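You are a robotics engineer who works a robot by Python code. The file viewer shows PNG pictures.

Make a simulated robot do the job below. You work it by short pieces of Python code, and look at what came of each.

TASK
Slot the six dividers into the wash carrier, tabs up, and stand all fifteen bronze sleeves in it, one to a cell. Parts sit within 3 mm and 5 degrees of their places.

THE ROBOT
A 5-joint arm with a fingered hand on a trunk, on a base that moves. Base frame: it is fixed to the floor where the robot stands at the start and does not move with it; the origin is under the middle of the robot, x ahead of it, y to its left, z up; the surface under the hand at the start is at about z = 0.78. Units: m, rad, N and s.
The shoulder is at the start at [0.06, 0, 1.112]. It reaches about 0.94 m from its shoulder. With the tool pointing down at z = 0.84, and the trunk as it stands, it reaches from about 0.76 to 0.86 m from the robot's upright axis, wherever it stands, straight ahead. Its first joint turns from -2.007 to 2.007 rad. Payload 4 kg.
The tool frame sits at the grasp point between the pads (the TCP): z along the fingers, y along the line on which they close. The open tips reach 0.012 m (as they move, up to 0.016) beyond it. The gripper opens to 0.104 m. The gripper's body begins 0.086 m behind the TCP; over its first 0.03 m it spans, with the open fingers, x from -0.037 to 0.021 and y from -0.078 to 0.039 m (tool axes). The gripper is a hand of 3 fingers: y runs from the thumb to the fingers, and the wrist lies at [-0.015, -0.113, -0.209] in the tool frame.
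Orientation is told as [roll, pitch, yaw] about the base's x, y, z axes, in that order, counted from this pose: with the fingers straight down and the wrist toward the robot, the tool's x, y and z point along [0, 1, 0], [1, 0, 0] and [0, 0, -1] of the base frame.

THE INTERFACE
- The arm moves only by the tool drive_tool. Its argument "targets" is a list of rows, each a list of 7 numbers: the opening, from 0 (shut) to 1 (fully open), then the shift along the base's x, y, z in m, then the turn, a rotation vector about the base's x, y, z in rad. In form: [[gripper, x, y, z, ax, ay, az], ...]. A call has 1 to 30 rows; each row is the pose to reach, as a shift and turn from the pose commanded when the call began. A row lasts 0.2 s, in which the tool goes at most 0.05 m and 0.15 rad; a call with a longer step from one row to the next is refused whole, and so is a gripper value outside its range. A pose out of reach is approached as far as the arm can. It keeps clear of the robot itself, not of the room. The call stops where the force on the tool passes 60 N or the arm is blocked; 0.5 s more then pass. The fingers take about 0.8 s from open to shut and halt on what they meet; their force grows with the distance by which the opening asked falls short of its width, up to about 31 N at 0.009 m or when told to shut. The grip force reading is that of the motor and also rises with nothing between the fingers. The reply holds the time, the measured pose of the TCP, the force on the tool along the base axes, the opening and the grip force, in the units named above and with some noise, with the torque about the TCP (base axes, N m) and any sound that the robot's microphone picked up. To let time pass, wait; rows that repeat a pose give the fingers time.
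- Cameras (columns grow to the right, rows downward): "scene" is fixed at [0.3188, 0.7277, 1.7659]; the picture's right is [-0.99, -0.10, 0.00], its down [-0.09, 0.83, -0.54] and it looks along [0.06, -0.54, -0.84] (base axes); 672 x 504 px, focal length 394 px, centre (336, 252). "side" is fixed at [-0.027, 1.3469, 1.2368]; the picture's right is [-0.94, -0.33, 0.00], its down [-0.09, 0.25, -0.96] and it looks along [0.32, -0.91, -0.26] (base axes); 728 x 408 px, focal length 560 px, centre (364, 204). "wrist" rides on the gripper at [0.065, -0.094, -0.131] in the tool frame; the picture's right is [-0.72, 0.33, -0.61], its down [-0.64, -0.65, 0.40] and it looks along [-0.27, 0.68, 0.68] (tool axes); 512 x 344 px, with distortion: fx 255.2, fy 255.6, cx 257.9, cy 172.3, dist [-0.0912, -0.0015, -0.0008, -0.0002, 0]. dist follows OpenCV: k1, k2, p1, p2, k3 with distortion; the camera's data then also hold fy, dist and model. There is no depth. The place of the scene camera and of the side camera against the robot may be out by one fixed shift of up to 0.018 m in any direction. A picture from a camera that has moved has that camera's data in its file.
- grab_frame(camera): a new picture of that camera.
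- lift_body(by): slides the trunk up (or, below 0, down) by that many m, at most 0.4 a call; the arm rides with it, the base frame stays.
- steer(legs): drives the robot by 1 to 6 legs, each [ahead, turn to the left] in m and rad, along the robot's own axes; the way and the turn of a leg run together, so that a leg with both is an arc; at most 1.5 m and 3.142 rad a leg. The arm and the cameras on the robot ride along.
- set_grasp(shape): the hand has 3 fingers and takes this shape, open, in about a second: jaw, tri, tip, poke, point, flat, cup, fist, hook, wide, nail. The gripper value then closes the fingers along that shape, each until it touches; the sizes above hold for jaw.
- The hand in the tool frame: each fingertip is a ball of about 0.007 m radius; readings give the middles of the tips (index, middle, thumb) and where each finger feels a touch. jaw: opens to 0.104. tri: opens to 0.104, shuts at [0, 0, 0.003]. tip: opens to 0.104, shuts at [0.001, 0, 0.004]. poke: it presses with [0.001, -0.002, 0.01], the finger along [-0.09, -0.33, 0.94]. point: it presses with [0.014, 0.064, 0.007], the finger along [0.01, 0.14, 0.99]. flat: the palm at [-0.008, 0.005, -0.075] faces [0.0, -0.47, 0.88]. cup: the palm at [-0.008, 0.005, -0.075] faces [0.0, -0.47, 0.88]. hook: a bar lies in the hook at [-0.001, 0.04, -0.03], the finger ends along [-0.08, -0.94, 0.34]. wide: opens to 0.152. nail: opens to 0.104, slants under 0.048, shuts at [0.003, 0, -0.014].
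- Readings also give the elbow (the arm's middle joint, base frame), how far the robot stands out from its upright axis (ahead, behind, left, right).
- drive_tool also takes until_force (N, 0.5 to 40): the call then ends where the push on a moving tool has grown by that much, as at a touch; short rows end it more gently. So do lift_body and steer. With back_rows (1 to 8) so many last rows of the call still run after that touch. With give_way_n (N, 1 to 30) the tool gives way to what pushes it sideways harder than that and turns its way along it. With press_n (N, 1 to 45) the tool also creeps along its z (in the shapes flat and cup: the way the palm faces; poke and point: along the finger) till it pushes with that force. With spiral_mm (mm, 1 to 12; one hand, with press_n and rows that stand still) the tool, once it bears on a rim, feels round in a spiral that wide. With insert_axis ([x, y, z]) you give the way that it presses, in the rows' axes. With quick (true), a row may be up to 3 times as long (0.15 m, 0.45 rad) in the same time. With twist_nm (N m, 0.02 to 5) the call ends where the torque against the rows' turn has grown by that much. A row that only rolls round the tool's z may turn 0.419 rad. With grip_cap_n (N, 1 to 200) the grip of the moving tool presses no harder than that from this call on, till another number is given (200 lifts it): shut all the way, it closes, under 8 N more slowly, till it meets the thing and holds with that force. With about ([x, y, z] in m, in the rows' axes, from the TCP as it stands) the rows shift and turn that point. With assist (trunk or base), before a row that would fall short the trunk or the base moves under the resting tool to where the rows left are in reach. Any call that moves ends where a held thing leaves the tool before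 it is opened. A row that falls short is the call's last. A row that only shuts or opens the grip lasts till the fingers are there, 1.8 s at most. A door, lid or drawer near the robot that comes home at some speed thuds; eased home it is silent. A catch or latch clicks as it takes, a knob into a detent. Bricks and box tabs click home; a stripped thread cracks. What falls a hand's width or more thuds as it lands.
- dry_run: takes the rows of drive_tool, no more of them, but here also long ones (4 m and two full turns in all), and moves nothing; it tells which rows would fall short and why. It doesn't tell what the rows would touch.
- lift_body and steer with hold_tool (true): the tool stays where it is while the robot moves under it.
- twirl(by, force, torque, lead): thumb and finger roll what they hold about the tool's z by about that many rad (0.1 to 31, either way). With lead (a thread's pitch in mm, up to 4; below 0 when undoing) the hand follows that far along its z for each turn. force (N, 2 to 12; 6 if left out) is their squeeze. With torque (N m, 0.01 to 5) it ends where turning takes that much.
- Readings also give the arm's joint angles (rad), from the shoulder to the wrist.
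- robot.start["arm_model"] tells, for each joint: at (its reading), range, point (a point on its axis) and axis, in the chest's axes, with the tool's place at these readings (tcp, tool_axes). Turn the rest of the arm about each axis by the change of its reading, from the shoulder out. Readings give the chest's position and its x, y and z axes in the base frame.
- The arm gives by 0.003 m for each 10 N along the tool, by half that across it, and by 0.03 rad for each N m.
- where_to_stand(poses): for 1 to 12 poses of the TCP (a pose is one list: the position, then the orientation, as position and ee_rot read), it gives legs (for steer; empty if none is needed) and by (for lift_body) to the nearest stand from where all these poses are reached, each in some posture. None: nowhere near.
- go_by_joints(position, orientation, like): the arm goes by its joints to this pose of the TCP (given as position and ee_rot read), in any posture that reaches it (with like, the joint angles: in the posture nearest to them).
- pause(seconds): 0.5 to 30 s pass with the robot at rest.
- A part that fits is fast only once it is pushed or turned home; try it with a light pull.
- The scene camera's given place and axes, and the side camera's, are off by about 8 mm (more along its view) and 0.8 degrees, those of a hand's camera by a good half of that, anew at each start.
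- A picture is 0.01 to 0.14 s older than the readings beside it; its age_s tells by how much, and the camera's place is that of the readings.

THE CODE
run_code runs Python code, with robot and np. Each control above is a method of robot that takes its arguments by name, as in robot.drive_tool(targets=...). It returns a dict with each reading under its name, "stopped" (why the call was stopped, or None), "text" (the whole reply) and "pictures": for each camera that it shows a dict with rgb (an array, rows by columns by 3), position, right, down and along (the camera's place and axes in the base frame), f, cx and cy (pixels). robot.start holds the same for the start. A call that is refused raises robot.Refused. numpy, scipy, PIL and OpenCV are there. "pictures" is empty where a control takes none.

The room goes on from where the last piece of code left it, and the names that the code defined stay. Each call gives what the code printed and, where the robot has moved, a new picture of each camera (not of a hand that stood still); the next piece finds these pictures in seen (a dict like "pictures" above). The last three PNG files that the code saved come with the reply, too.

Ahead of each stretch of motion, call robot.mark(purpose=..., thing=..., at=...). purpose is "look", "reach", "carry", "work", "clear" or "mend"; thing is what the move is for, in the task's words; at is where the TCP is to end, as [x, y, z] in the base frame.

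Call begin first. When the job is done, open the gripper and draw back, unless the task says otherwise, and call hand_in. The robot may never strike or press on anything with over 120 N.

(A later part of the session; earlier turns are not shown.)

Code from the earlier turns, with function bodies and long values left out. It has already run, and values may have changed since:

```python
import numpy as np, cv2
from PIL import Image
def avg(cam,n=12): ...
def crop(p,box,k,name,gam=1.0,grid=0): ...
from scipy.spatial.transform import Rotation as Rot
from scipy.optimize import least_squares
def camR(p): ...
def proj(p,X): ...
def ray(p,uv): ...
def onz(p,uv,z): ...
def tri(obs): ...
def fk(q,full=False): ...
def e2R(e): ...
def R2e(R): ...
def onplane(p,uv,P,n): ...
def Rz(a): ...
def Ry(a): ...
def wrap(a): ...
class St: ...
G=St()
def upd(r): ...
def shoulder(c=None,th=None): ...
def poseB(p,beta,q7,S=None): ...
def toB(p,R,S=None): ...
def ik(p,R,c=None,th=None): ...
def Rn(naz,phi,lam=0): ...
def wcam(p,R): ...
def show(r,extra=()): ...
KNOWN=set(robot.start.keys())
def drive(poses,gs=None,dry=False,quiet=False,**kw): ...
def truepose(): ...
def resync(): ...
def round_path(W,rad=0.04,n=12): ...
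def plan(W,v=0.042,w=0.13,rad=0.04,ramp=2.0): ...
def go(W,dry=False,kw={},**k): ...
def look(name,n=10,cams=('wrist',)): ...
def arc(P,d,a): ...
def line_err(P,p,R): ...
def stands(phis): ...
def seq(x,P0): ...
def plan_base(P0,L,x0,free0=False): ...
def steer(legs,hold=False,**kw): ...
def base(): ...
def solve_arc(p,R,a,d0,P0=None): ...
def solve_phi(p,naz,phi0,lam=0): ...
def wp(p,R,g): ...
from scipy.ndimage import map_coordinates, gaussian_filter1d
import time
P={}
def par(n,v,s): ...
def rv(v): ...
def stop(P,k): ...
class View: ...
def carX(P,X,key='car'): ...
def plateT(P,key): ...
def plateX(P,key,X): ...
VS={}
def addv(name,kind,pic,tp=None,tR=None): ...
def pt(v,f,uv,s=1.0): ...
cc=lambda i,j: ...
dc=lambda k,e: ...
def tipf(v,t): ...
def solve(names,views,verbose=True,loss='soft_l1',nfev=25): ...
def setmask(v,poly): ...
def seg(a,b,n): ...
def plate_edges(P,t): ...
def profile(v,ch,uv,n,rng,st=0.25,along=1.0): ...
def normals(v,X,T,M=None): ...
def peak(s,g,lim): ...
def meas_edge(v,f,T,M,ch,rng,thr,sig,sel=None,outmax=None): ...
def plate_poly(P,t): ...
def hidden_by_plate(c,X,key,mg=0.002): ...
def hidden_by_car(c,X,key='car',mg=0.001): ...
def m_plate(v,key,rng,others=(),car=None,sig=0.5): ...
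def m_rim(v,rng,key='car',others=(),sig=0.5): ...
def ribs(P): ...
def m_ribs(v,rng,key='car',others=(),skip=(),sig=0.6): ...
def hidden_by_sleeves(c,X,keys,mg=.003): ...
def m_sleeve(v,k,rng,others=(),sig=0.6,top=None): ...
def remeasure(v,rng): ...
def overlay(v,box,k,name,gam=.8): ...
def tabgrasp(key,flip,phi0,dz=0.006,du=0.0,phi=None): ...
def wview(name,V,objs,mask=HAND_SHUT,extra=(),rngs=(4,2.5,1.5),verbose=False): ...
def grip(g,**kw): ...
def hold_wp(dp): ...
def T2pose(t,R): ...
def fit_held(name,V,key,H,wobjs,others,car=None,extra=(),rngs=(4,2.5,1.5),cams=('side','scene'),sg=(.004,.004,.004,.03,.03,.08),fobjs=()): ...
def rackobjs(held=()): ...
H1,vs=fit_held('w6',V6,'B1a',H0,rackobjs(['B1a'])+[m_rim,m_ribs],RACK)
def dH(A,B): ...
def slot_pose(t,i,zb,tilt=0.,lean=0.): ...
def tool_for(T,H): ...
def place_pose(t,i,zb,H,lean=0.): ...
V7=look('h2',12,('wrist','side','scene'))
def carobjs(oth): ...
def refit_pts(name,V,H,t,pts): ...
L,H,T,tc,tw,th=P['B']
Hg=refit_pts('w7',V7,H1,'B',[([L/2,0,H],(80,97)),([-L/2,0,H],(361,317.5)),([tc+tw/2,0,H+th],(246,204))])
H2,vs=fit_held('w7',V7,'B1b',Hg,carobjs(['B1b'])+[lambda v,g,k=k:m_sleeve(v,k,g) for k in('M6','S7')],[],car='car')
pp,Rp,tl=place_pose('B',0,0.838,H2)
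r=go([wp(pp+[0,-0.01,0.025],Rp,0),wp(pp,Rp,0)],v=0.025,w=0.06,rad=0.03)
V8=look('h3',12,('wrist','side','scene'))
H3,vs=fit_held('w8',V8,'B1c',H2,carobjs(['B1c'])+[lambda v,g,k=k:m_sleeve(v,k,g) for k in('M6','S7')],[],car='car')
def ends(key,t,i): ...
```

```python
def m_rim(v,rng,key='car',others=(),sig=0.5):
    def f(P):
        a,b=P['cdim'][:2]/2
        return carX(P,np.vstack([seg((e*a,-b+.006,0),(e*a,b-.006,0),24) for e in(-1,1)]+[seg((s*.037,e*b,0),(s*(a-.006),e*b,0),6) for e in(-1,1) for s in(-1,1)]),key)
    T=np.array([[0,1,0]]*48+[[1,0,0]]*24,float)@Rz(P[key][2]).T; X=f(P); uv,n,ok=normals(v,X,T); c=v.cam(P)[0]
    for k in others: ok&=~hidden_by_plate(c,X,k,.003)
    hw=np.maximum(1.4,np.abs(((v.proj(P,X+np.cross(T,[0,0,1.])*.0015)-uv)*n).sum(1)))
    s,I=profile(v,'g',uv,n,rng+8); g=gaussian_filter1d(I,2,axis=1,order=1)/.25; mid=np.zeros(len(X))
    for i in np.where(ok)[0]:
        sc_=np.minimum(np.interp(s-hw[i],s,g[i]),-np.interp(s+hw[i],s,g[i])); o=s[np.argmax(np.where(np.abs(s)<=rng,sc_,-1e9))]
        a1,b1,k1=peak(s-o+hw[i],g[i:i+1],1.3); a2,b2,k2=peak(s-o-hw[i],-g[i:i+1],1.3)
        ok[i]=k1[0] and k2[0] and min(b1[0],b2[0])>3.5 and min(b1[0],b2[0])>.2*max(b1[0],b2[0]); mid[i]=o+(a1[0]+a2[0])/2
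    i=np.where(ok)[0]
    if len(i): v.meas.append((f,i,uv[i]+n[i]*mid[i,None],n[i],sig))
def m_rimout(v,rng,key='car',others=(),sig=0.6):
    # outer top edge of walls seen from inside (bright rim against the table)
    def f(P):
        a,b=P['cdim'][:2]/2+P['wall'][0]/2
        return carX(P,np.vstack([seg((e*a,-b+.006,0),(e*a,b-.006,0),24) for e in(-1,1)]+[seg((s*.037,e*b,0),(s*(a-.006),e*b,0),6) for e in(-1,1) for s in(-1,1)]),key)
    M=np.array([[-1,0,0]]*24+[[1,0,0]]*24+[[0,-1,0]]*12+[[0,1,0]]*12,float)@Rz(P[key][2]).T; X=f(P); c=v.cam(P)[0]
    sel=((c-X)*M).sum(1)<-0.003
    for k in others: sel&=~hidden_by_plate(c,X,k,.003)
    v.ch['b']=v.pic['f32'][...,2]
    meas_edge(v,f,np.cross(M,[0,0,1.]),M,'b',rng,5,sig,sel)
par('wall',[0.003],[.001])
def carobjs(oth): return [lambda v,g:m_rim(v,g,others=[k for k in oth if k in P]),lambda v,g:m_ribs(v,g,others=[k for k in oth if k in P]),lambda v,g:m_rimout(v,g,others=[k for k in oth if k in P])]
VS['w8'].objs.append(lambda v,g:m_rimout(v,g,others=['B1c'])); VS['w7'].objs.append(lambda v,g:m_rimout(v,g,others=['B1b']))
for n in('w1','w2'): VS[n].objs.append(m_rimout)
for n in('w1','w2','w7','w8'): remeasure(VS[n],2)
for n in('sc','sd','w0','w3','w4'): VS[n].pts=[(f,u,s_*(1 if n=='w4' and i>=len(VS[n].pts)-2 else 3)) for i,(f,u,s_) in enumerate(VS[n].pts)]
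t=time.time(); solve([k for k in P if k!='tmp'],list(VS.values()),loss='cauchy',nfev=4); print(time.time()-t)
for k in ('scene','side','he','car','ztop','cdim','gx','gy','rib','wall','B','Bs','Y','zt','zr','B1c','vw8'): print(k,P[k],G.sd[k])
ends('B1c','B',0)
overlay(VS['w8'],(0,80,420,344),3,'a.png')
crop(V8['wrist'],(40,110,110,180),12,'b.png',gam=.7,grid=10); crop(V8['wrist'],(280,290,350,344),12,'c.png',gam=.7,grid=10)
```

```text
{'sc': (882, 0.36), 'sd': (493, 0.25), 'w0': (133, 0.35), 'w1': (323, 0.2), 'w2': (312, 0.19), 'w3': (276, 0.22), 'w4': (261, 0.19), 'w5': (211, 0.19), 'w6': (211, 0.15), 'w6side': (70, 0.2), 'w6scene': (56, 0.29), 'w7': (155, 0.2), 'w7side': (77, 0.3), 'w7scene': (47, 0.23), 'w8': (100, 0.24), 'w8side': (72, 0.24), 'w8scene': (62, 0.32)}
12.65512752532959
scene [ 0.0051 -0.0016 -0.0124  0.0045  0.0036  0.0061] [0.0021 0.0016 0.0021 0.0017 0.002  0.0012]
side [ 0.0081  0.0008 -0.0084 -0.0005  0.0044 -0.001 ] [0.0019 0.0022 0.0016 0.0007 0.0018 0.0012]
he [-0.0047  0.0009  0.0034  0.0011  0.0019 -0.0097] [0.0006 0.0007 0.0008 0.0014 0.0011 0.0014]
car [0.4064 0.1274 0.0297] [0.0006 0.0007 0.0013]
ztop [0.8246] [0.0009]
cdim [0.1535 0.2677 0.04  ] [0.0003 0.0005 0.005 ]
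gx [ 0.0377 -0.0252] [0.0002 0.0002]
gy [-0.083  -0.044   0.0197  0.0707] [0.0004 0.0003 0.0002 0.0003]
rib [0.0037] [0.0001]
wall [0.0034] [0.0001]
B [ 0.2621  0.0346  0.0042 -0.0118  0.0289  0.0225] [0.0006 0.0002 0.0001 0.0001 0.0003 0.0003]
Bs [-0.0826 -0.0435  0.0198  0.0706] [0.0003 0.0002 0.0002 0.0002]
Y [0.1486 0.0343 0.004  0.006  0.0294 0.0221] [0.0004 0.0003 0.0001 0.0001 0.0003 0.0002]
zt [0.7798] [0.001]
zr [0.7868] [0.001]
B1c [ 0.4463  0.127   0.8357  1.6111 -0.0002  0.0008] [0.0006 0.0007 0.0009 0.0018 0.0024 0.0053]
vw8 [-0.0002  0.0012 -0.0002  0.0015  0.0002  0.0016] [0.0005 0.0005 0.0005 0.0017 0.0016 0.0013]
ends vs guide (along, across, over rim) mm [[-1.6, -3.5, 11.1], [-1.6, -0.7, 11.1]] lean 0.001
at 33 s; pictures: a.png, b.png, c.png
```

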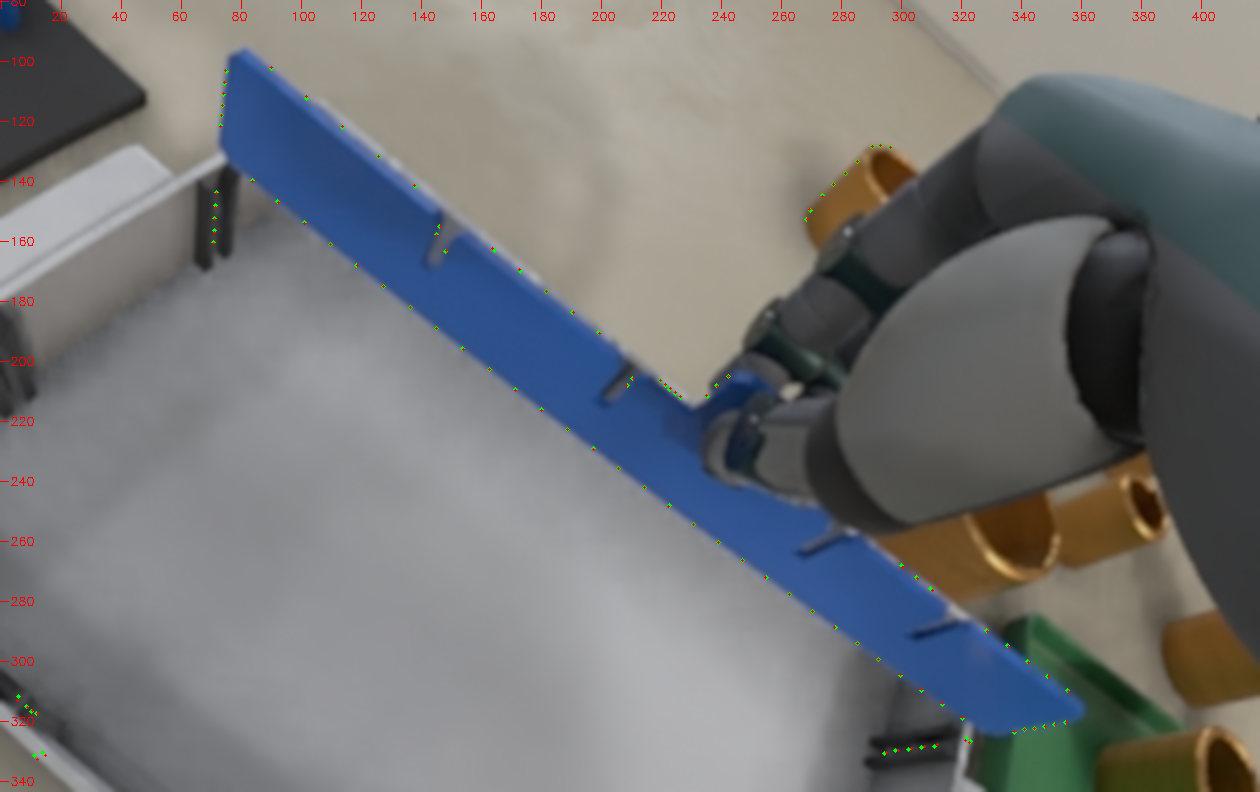

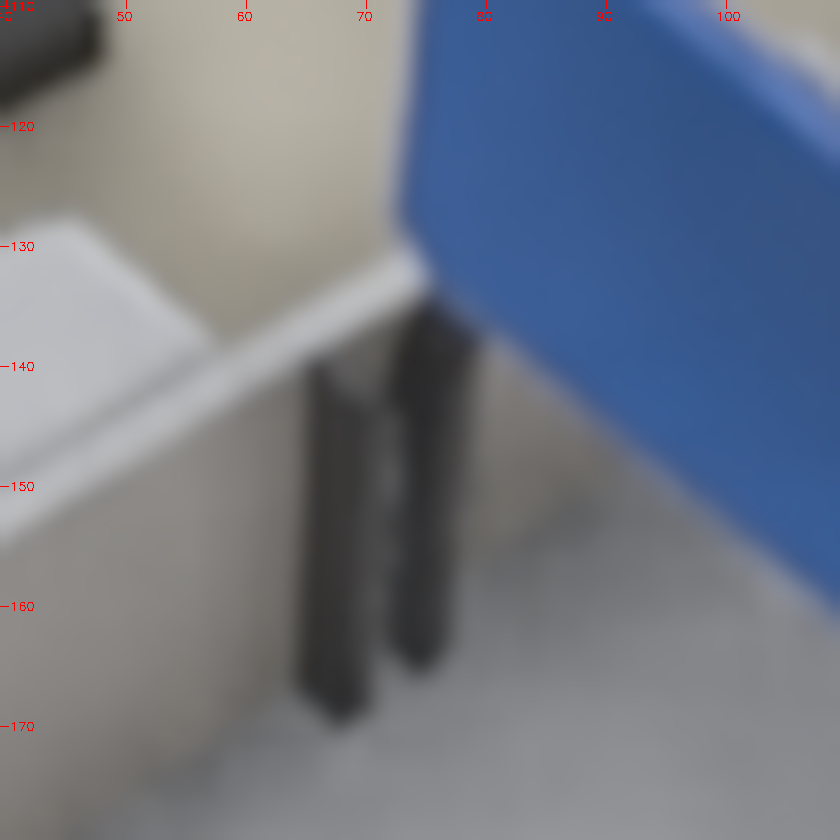

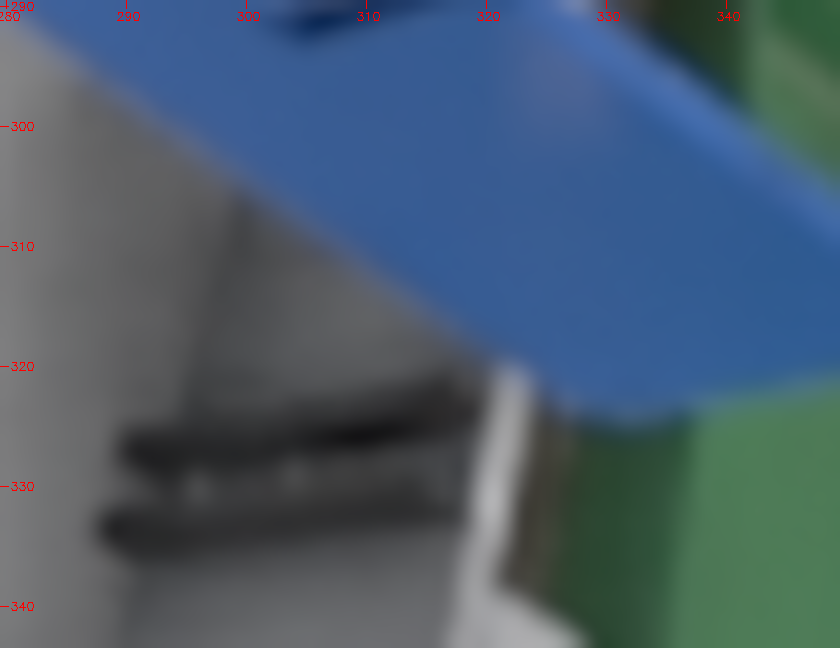

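```python
def m_rimin(v,rng,key='car',others=(),sig=0.6):
    def f(P):
        a,b=P['cdim'][:2]/2-P['wall'][0]/2
        return carX(P,np.vstack([seg((e*a,-b+.004,0),(e*a,b-.004,0),36) for e in(-1,1)]+[seg((-a+.004,e*b,0),(a-.004,e*b,0),24) for e in(-1,1)]),key)
    M=np.array([[1,0,0]]*36+[[-1,0,0]]*36+[[0,1,0]]*24+[[0,-1,0]]*24,float)@Rz(P[key][2]).T; X=f(P); c=v.cam(P)[0]
    Rb=carX(P,np.c_[ribs(P),np.zeros(12)],key); sel=np.linalg.norm(X[:,None]-Rb[None],axis=2).min(1)>0.008
    for k in others: sel&=~hidden_by_plate(c,X,k,.003)
    meas_edge(v,f,np.cross(M,[0,0,1.]),M,'g',rng,7,sig,sel)
def carobjs(oth): return [lambda v,g,m=m:m(v,g,others=[k for k in oth if k in P]) for m in (m_rim,m_ribs,m_rimout,m_rimin)]
VS['w8'].objs.append(lambda v,g:m_rimin(v,g,others=['B1c'])); VS['w7'].objs.append(lambda v,g:m_rimin(v,g,others=['B1b']))
for n in('w1','w2'): VS[n].objs.append(m_rimin)
for n in('w1','w2','w7','w8'): remeasure(VS[n],2)
solve([k for k in P if k!='tmp'],list(VS.values()),loss='cauchy',nfev=3,verbose=False)
for k in ('he','car','ztop','cdim','gx','gy','wall','B'): print(k,P[k])
ends('B1c','B',0)
def held(v,key):
    tp,tR=v.tool(P); t,R=plateT(P,key); return tR.T@(t-tp),tR.T@R
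H3=held(VS['w8'],'B1c'); G.cp,G.cR=VS['w8'].tool(P)
pp,Rp,tl=place_pose('B',0,P['ztop'][0]+0.003,H3); print(tl,pp-G.cp,Rot.from_matrix(Rp@G.cR.T).as_rotvec())
def lin(p,R,n):
    rvv=Rot.from_matrix(R@G.cR.T).as_rotvec(); return [(G.cp+(p-G.cp)*s,rv(rvv*s)@G.cR) for s in np.arange(1,n+1)/n]
r=drive(lin(pp,Rp,3))
V9=look('h4',12,('wrist','side','scene'))
H4,vs=fit_held('w9',V9,'B1d',H3,carobjs(['B1d']),[],car='car',rngs=(3,2,1.5)); dH(H3,H4); ends('B1d','B',0)
def endpics(v,key,t,name='b.png'):
    L=P[t][0]; uv=v.proj(P,plateX(P,key,[[-L/2,0,0],[L/2,0,0]])); o=[]
    for u in uv:
        x=int(np.clip(u[0]-30,0,512-60)); y=int(np.clip(u[1]-30,0,344-60)); o.append(crop(v.pic,(x,y,x+60,y+60),10,None,gam=.7))
    Image.fromarray(np.hstack(o)).save(name)
overlay(vs[0],(0,80,420,344),3,'a.png'); endpics(vs[0],'B1d','B')
```

```text
he [-0.0047  0.0009  0.0034  0.0011  0.0018 -0.0095]
car [0.4064 0.1273 0.0296]
ztop [0.8246]
cdim [0.1535 0.2679 0.04  ]
gx [ 0.0377 -0.0252]
gy [-0.0831 -0.0439  0.0198  0.0707]
wall [0.0033]
B [ 0.262   0.0346  0.0041 -0.0117  0.0289  0.0225]
ends vs guide (along, across, over rim) mm [[-1.5, -3.5, 11.1], [-1.6, -0.7, 11.2]] lean 0.001
-0.01055537811916505 [-0.0023  0.001  -0.0082] [ 0.0104 -0.001  -0.0107]
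{'touch': [[0.0047, 0.0017, 0.0033], [-0.0117, 0.0014, 0.003], [-0.0009, -0.0012, 0.0022]]}
{'stopped': None, 'time': 34.2, 'position': [0.4437, 0.1222, 0.8785], 'ee_rot': [0.125, -0.068, 0.09], 'wrist_force': [-0.5, -0.8, -0.3], 'moment': [0.01, 0.0, -0.03], 'grip_width': 0.0002, 'grip_force': 25.8}
{'w9': (76, 0.19)}
{'w9': (141, 0.24), 'w9side': (72, 0.33), 'w9scene': (66, 0.35)}
B1d [ 0.4439  0.1292  0.8295  1.6045 -0.0112  0.0019] sd [0.0001 0.0002 0.0002 0.0013 0.0021 0.0037] view [-0.0009  0.0002  0.0006  0.0014  0.0016 -0.0002]
in-hand change [0.0264 0.0617 0.1036] mm [-0.0017  0.0006 -0.0001]
ends vs guide (along, across, over rim) mm [[0.8, -0.4, 3.4], [0.7, 0.7, 6.3]] lean 0.002
at 34 s; pictures: scene, wrist, side, a.png, b.png
```

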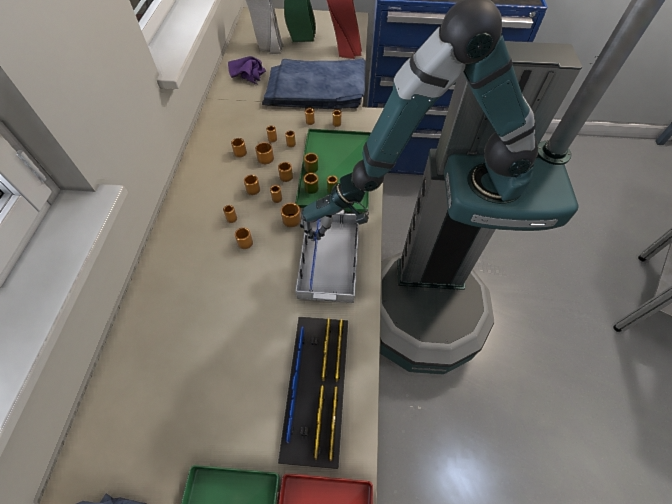

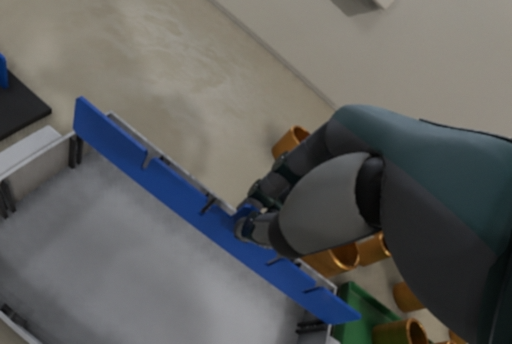

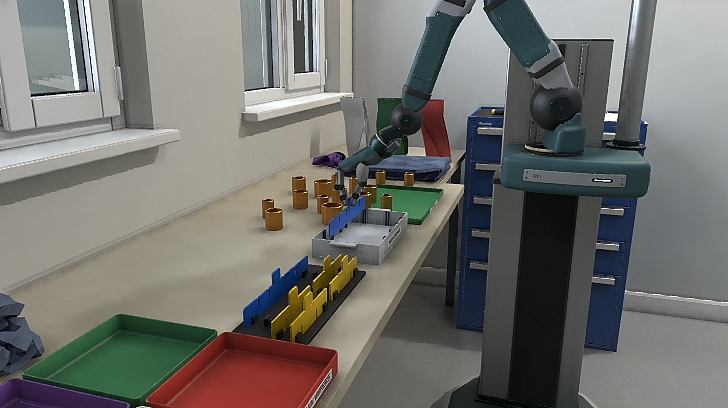

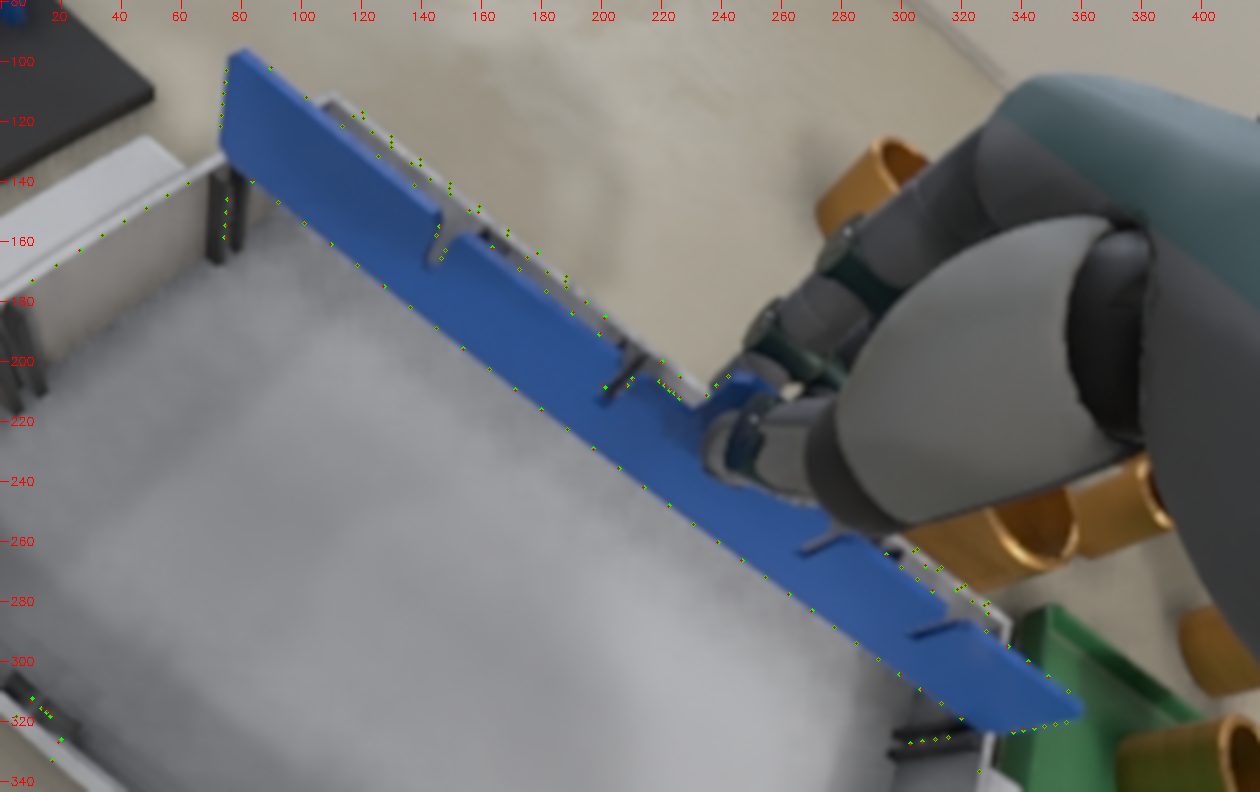

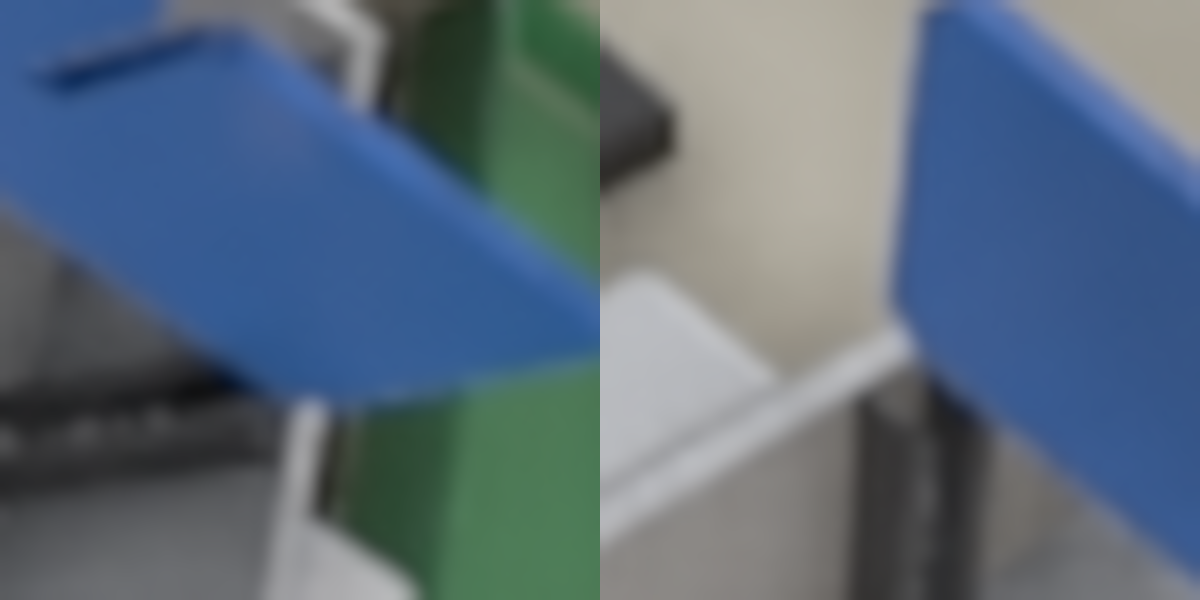

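```python
G.cp,G.cR=vs[0].tool(P)
robot.mark(purpose='work',thing='blue divider',at=list(map(float,G.cp+[0,0,-0.046])))
r=drive(lin(G.cp+[0,-0.0006,-0.02],G.cR,5),until_force=3)
V10=look('h5',12,('wrist','side','scene'))
H5,vs=fit_held('w10',V10,'B1e',H4,carobjs(['B1e']),[],car='car',rngs=(3,2,1.5)); dH(H4,H5); ends('B1e','B',0)
overlay(vs[0],(0,80,420,344),3,'a.png'); endpics(vs[0],'B1e','B')
```

```text
{'touch': [[0.0062, 0.002, 0.0025], [-0.0121, 0.0009, 0.0038], [0.0002, -0.0007, 0.0034]], 'stopped in row 5': "the force on the tool changed by as much as was asked; the commanded pose now lies on the row's line, as far along as the tool got"}
STOPPED time: 35.9
position: [0.4424, 0.1214, 0.8639]
ee_rot: [0.128, -0.073, 0.085]
wrist_force: [0.0, -0.1, -0.3]
moment: [0.07, 0.04, -0.09]
grip_width: 0.0002
grip_force: 24.8
shape: jaw
fingertips: [[0.0076, 0.0062, 0.0047], [-0.0123, 0.0063, 0.004], [0.0, -0.0064, 0.0033]]
touch: [[0.0062, 0.002, 0.0025], [-0.0121, 0.0009, 0.0038], [0.0002, -0.0007, 0.0034]]
joint angles: [1.374, 0.508, 0.0, 2.349, 
{'stopped': "stopped in row 5: the force on the tool changed by as much as was asked; the commanded pose now lies on the row's line, as far along as the tool got", 'time': 35.9, 'position': [0.4424, 0.1214, 0.8639], 'ee_rot': [0.128, -0.073, 0.085], 'wrist_force': [0.0, -0.1, -0.3], 'moment': [0.07, 0.04, -0.09], 'grip_width': 0.0002, 'grip_force': 24.8}
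{'w10': (83, 0.17)}
{'w10': (146, 0.21), 'w10side': (74, 0.21), 'w10scene': (67, 0.32)}
B1e [ 0.4432  0.1325  0.8155  1.609  -0.0792  0.0004] sd [0.0001 0.0002 0.0002 0.0013 0.0019 0.0038] view [-0.0004 -0.0001  0.0008 -0.0002  0.0018  0.0003]
in-hand change [ 3.194  -0.2315 -0.5184] mm [ 0.0003  0.0648 -0.0038]
ends vs guide (along, across, over rim) mm [[4.5, -0.4, -19.5], [3.6, 1.9, 1.2]] lean 0.0
at 36 s; pictures: scene, wrist, side, a.png, b.png
```

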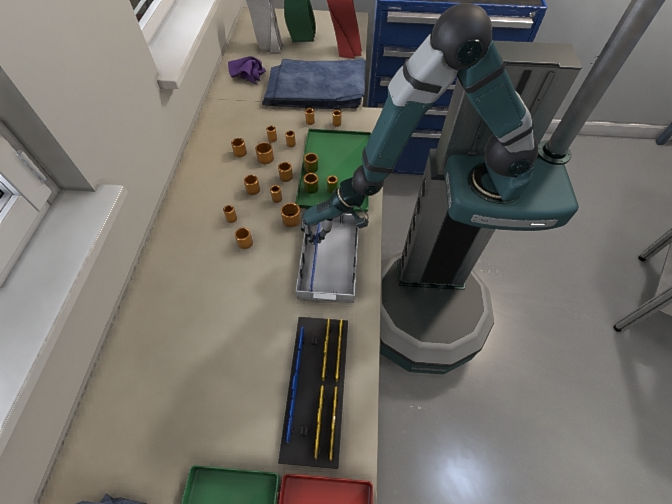

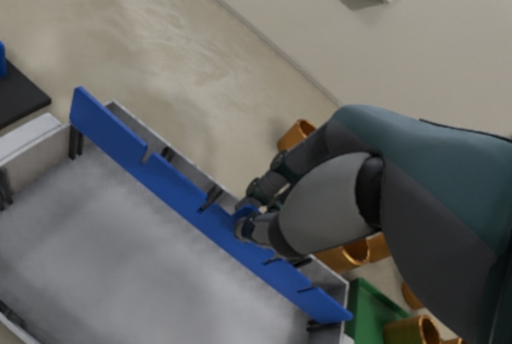

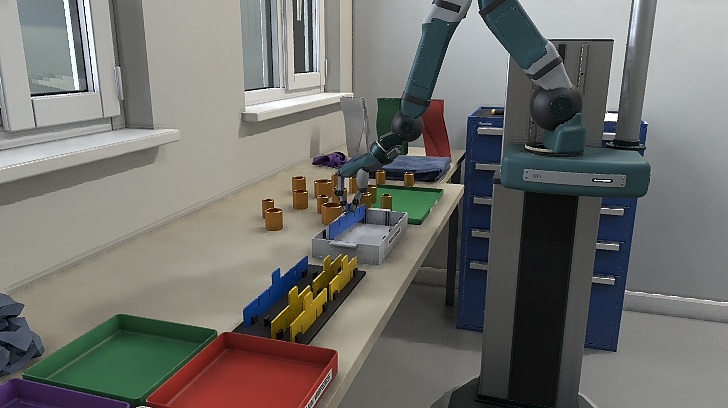

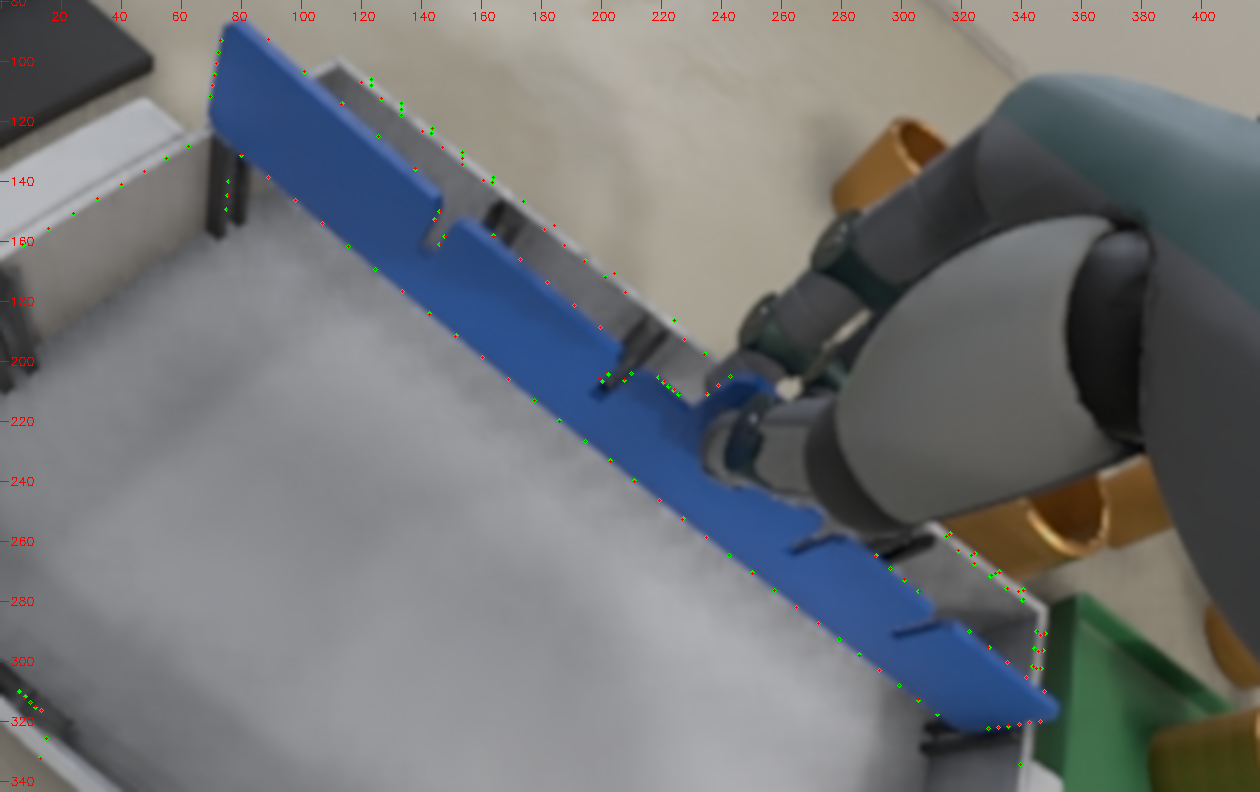

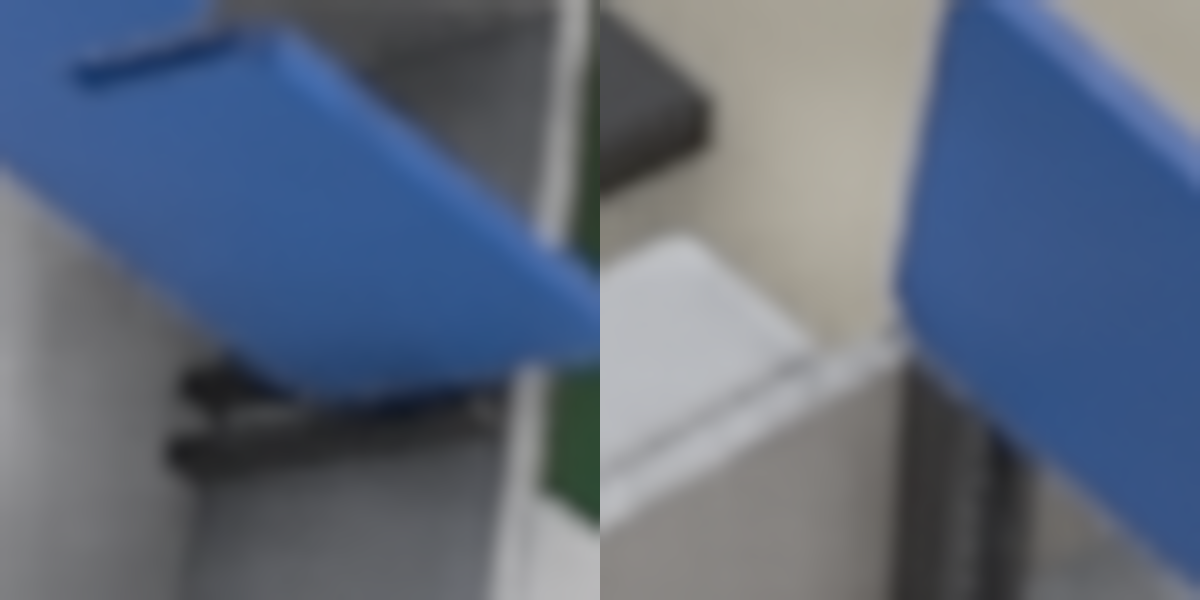

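```python
G.cp,G.cR=vs[0].tool(P)
def shifted(key,t,i,along,across,dz,dyaw):
    """tool pose after a small shift of the held plate in the guide's axes; the tilt takes up what five joints can't do"""
    T=slot_pose(t,i,0); o,R=plateT(P,key); c=G.cp.copy()
    def f(x):
        M=rv([0,0,dyaw])@rv(T[1][:,1]*x); o2=o+T[1]@[along,across,dz]
        return o2+M@(c-o),M@G.cR
    e0=line_err(base(),G.cp,G.cR)[0]
    x=least_squares(lambda x:[line_err(base(),*f(x[0]))[0]-e0],[0.]).x[0]; print('tilt change',round(x,4)); return f(x)
pp,Rp=shifted('B1e','B',0,-0.0036,-0.0008,0.003,-0.007); print(pp-G.cp)
robot.mark(purpose='mend',thing='blue divider',at=list(map(float,pp)))
r=drive([(G.cp+[0,0,.002],G.cR)]+lin(pp,Rp,2)[1:]*1)
V11=look('h6',12,('wrist','side','scene'))
H6,vs=fit_held('w11',V11,'B1f',H5,carobjs(['B1f']),[],car='car',rngs=(3,2,1.5)); dH(H5,H6); ends('B1f','B',0)
endpics(vs[0],'B1f','B')
```

```text
tilt change 0.0007
[ 0.0008 -0.0035  0.003 ]
{'touch': [[0.0068, 0.0023, 0.0027], [-0.0126, 0.0007, 0.0028], [-0.0002, -0.0011, 0.0031]]}
{'stopped': None, 'time': 36.7, 'position': [0.4437, 0.1181, 0.8653], 'ee_rot': [0.122, -0.072, 0.081], 'wrist_force': [-0.3, 1.9, 0.3], 'moment': [0.0, 0.01, -0.08], 'grip_width': 0.0002, 'grip_force': 24.7}
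{'w11': (79, 0.2)}
{'w11': (144, 0.21), 'w11side': (72, 0.17), 'w11scene': (57, 0.27)}
B1f [ 0.4445  0.1284  0.8175  1.6003 -0.0458 -0.0004] sd [0.0001 0.0002 0.0002 0.0013 0.002  0.0038] view [-0.0006  0.0006  0.0009 -0.0002  0.0011  0.0001]
in-hand change [-1.0252 -0.0505  0.1908] mm [ 0.001  -0.0296  0.0027]
ends vs guide (along, across, over rim) mm [[0.1, -0.5, -13.1], [-0.2, -0.5, -1.1]] lean -0.0
at 37 s; pictures: scene, wrist, side, b.png
```

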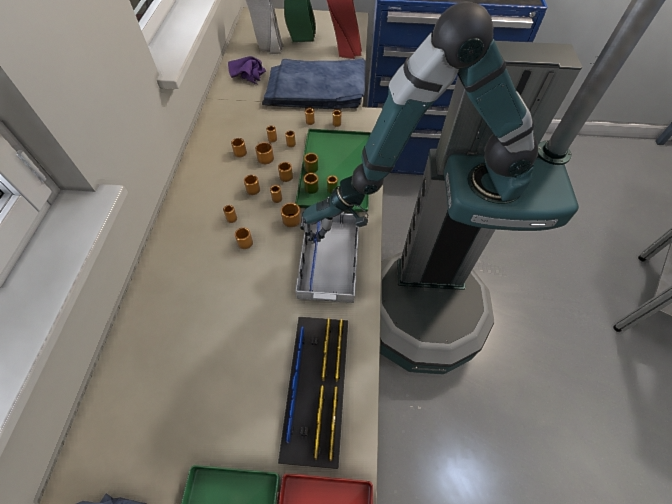

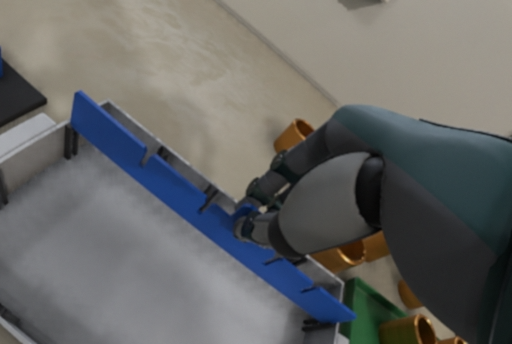

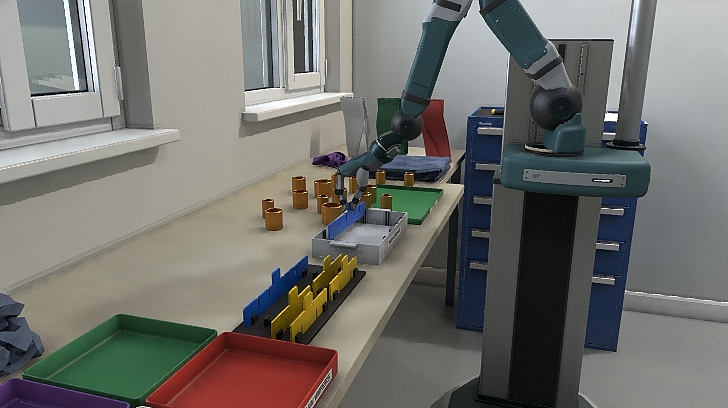

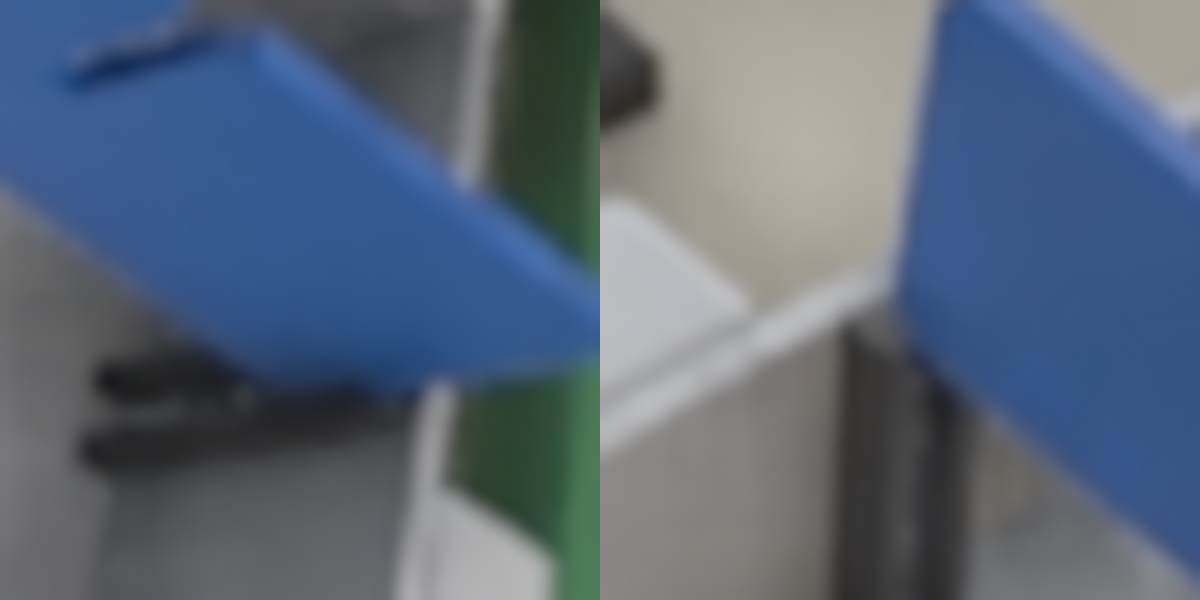

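```python
G.cp,G.cR=vs[0].tool(P)
robot.mark(purpose='work',thing='blue divider',at=list(map(float,G.cp+[0,0,-0.034])))
r=drive(lin(G.cp+[-0.0002,0.0007,-0.014],G.cR,4),until_force=4)
V12=look('h7',12,('wrist','side','scene'))
H7,vs=fit_held('w12',V12,'B1g',H6,carobjs(['B1g']),[],car='car',rngs=(4,2,1.5)); dH(H6,H7); ends('B1g','B',0)
endpics(vs[0],'B1g','B')
```

```text
{'touch': [[0.0069, 0.0022, 0.0028], [-0.0128, 0.0, 0.0024], [-0.0001, -0.0009, 0.0033]], 'stopped in row 2': "the force on the tool changed by as much as was asked; the commanded pose now lies on the row's line, as far along as the tool got"}
STOPPED time: 37.6
position: [0.4435, 0.1182, 0.8655]
ee_rot: [0.122, -0.074, 0.081]
wrist_force: [0.2, 4.7, 1.5]
moment: [0.01, 0.01, 0.01]
grip_width: 0.0002
grip_force: 25.1
shape: jaw
fingertips: [[0.0076, 0.0062, 0.0047], [-0.0114, 0.0055, 0.0038], [0.0, -0.0064, 0.0033]]
touch: [[0.0069, 0.0022, 0.0028], [-0.0128, 0.0, 0.0024], [-0.0001, -0.0009, 0.0033]]
joint angles: [1.381, 0.501, 0.0, 2.351, 0.0
{'stopped': "stopped in row 2: the force on the tool changed by as much as was asked; the commanded pose now lies on the row's line, as far along as the tool got", 'time': 37.6, 'position': [0.4435, 0.1182, 0.8655], 'ee_rot': [0.122, -0.074, 0.081], 'wrist_force': [0.2, 4.7, 1.5], 'moment': [0.01, 0.01, 0.01], 'grip_width': 0.0002, 'grip_force': 25.1}
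{'w12': (78, 0.17)}
{'w12': (144, 0.21), 'w12side': (73, 0.2), 'w12scene': (65, 0.39)}
B1g [ 0.4442  0.1284  0.8168  1.6033 -0.0411 -0.0039] sd [0.0001 0.0002 0.0002 0.0013 0.002  0.0038] view [-0.001   0.0006 -0.0001  0.0003  0.002   0.0006]
in-hand change [0.0702 0.1227 0.0595] mm [-0.0022 -0.0051 -0.003 ]
ends vs guide (along, across, over rim) mm [[0.1, -0.6, -13.2], [-0.2, 0.2, -2.4]] lean -0.004
at 38 s; pictures: scene, wrist, side, b.png
```

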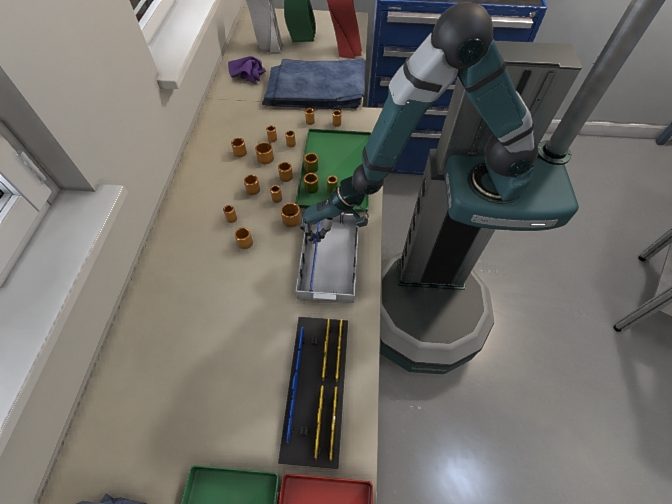

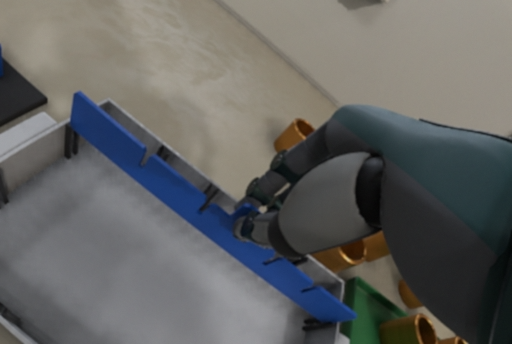

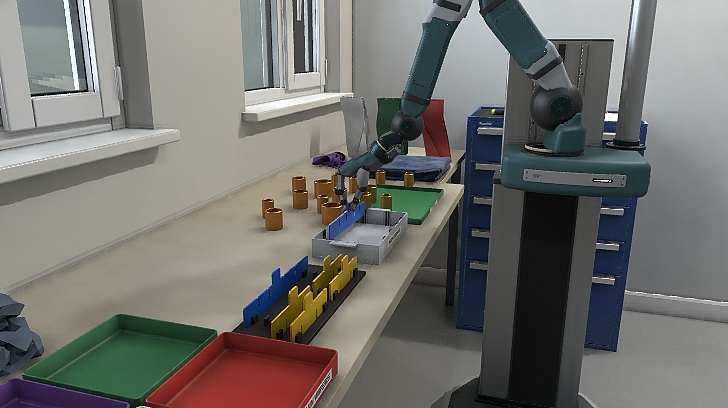

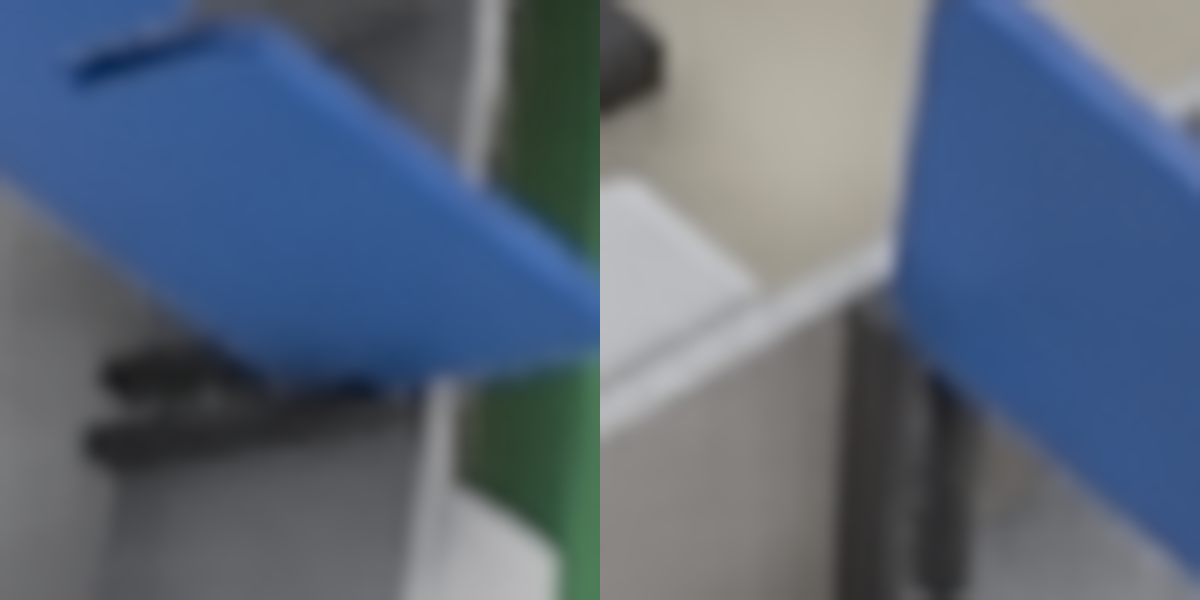

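```python
def drive(poses,gs=None,dry=False,quiet=False,**kw):
    if gs is None: gs=[G.g]*len(poses)
    if np.isscalar(gs): gs=[gs]*len(poses)
    r=None
    for i in range(0,len(poses),30):
        Pz=poses[i:i+30]
        rows=[[float(np.clip(g,0,1)),*map(float,p-G.cp),*map(float,Rot.from_matrix(R@G.cR.T).as_rotvec())] for (p,R),g in zip(Pz,gs[i:i+30])]
        if dry:
            print(robot.dry_run(targets=rows)['text']); return
        r=robot.drive_tool(targets=rows,**kw); upd(r); G.g=rows[-1][0]
        new={k:v for k,v in r.items() if k not in KNOWN and k!='touch' and not k.startswith('stopped in')}
        if new: print(new)
        if r['stopped']: resync(); break
        G.cp,G.cR=np.array(Pz[-1][0],float),Pz[-1][1]
    if not quiet: show(r)
    return r
def show(r,extra=()):
    print({k:(r.get(k)[:70] if k=='stopped' and r.get(k) else r.get(k)) for k in ('stopped','time','position','ee_rot','wrist_force','moment','grip_width','grip_force')+tuple(extra)})
G.cp,G.cR=vs[0].tool(P); p0=G.cp.copy()
r=drive([(p0+[0,0.0012,0.0003],G.cR)]+[(p0+[0,0.0013,-z],G.cR) for z in(.002,.005,.008,.012)],until_force=8)
V13=look('h8',12,('wrist','side','scene'))
H8,vs=fit_held('w13',V13,'B1h',H7,carobjs(['B1h']),[],car='car',rngs=(4,2,1.5)); dH(H7,H8); ends('B1h','B',0)
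endpics(vs[0],'B1h','B')
```

```text
{'stopped': None, 'time': 39.0, 'position': [0.4438, 0.119, 0.8536], 'ee_rot': [0.122, -0.072, 0.083], 'wrist_force': [-0.6, 6.5, 1.8], 'moment': [-0.03, 0.01, 0.01], 'grip_width': 0.0002, 'grip_force': 24.9}
{'w13': (87, 0.25)}
{'w13': (144, 0.23), 'w13side': (65, 0.27), 'w13scene': (63, 0.29)}
B1h [ 0.4446  0.1282  0.8061  1.6006 -0.0046  0.007 ] sd [0.0001 0.0002 0.0002 0.0014 0.0022 0.0038] view [-0.0011  0.0007  0.0007 -0.0015  0.0016  0.0008]
in-hand change [-0.8827 -0.5017  0.2141] mm [ 0.0111 -0.0369  0.0035]
ends vs guide (along, across, over rim) mm [[-0.3, -0.6, -19.1], [-0.3, -0.5, -17.9]] lean 0.007
at 39 s; pictures: scene, wrist, side, b.png
```

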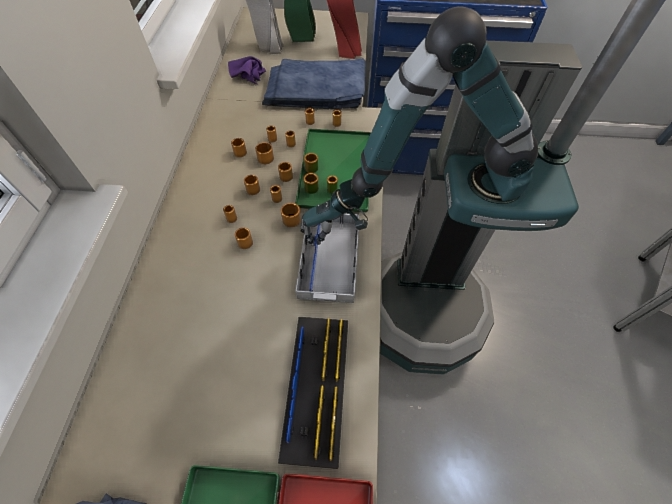

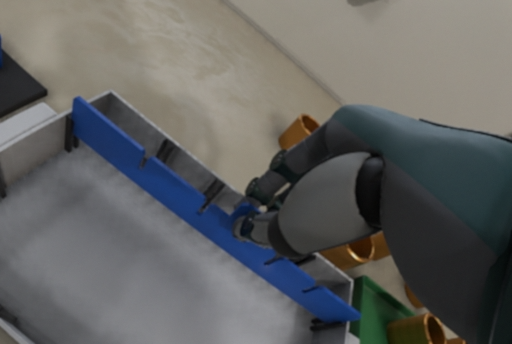

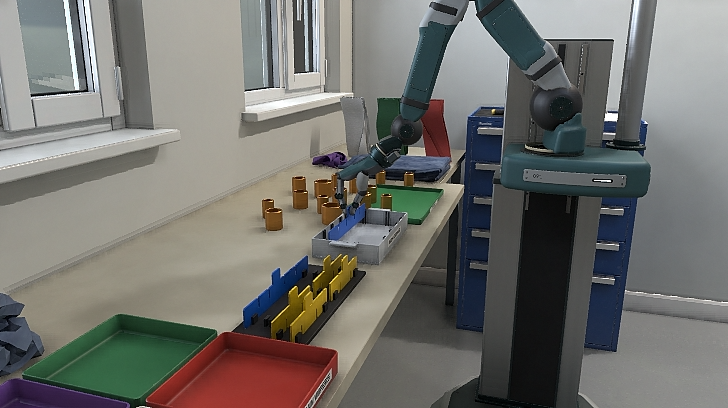

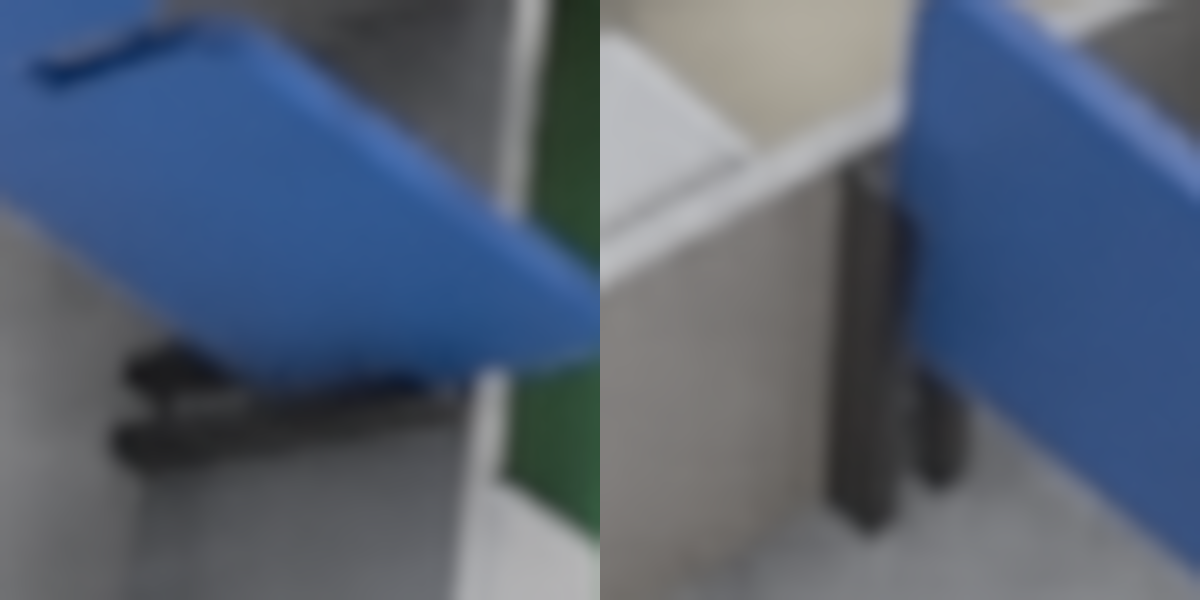

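```python
p0=G.cp.copy()
r=drive([(p0+[-0.0003,0.002,0.0],G.cR)]+[(p0+[-0.0004,0.0024,-z],G.cR) for z in(.004,.009,.014,.019,.023,.026,.028)],until_force=8)
V14=look('h9',12,('wrist','side','scene'))
H9,vs=fit_held('w14',V14,'B1i',H8,carobjs(['B1i']),[],car='car',rngs=(4,2,1.5)); dH(H8,H9); ends('B1i','B',0)
endpics(vs[0],'B1i','B')
```

```text
{'stopped': 'stopped in row 7: the force on the tool changed by as much as was aske', 'time': 41.0, 'position': [0.4438, 0.1192, 0.8338], 'ee_rot': [0.125, -0.074, 0.083], 'wrist_force': [0.3, 2.5, 3.3], 'moment': [-0.01, 0.01, -0.02], 'grip_width': 0.0002, 'grip_force': 24.5}
{'w14': (95, 0.2)}
{'w14': (162, 0.21), 'w14side': (53, 0.63), 'w14scene': (59, 0.5)}
B1i [ 0.4454  0.1288  0.7848  1.6096 -0.0106 -0.0104] sd [0.0002 0.0002 0.0003 0.0019 0.0027 0.0039] view [ 0.      0.0003  0.0004 -0.0013  0.0012 -0.0013]
in-hand change [-0.6261  1.254   0.8321] mm [-0.014   0.0063 -0.0107]
ends vs guide (along, across, over rim) mm [[0.3, -2.6, -41.2], [0.3, -0.1, -38.4]] lean -0.01
at 41 s; pictures: scene, wrist, side, b.png
```

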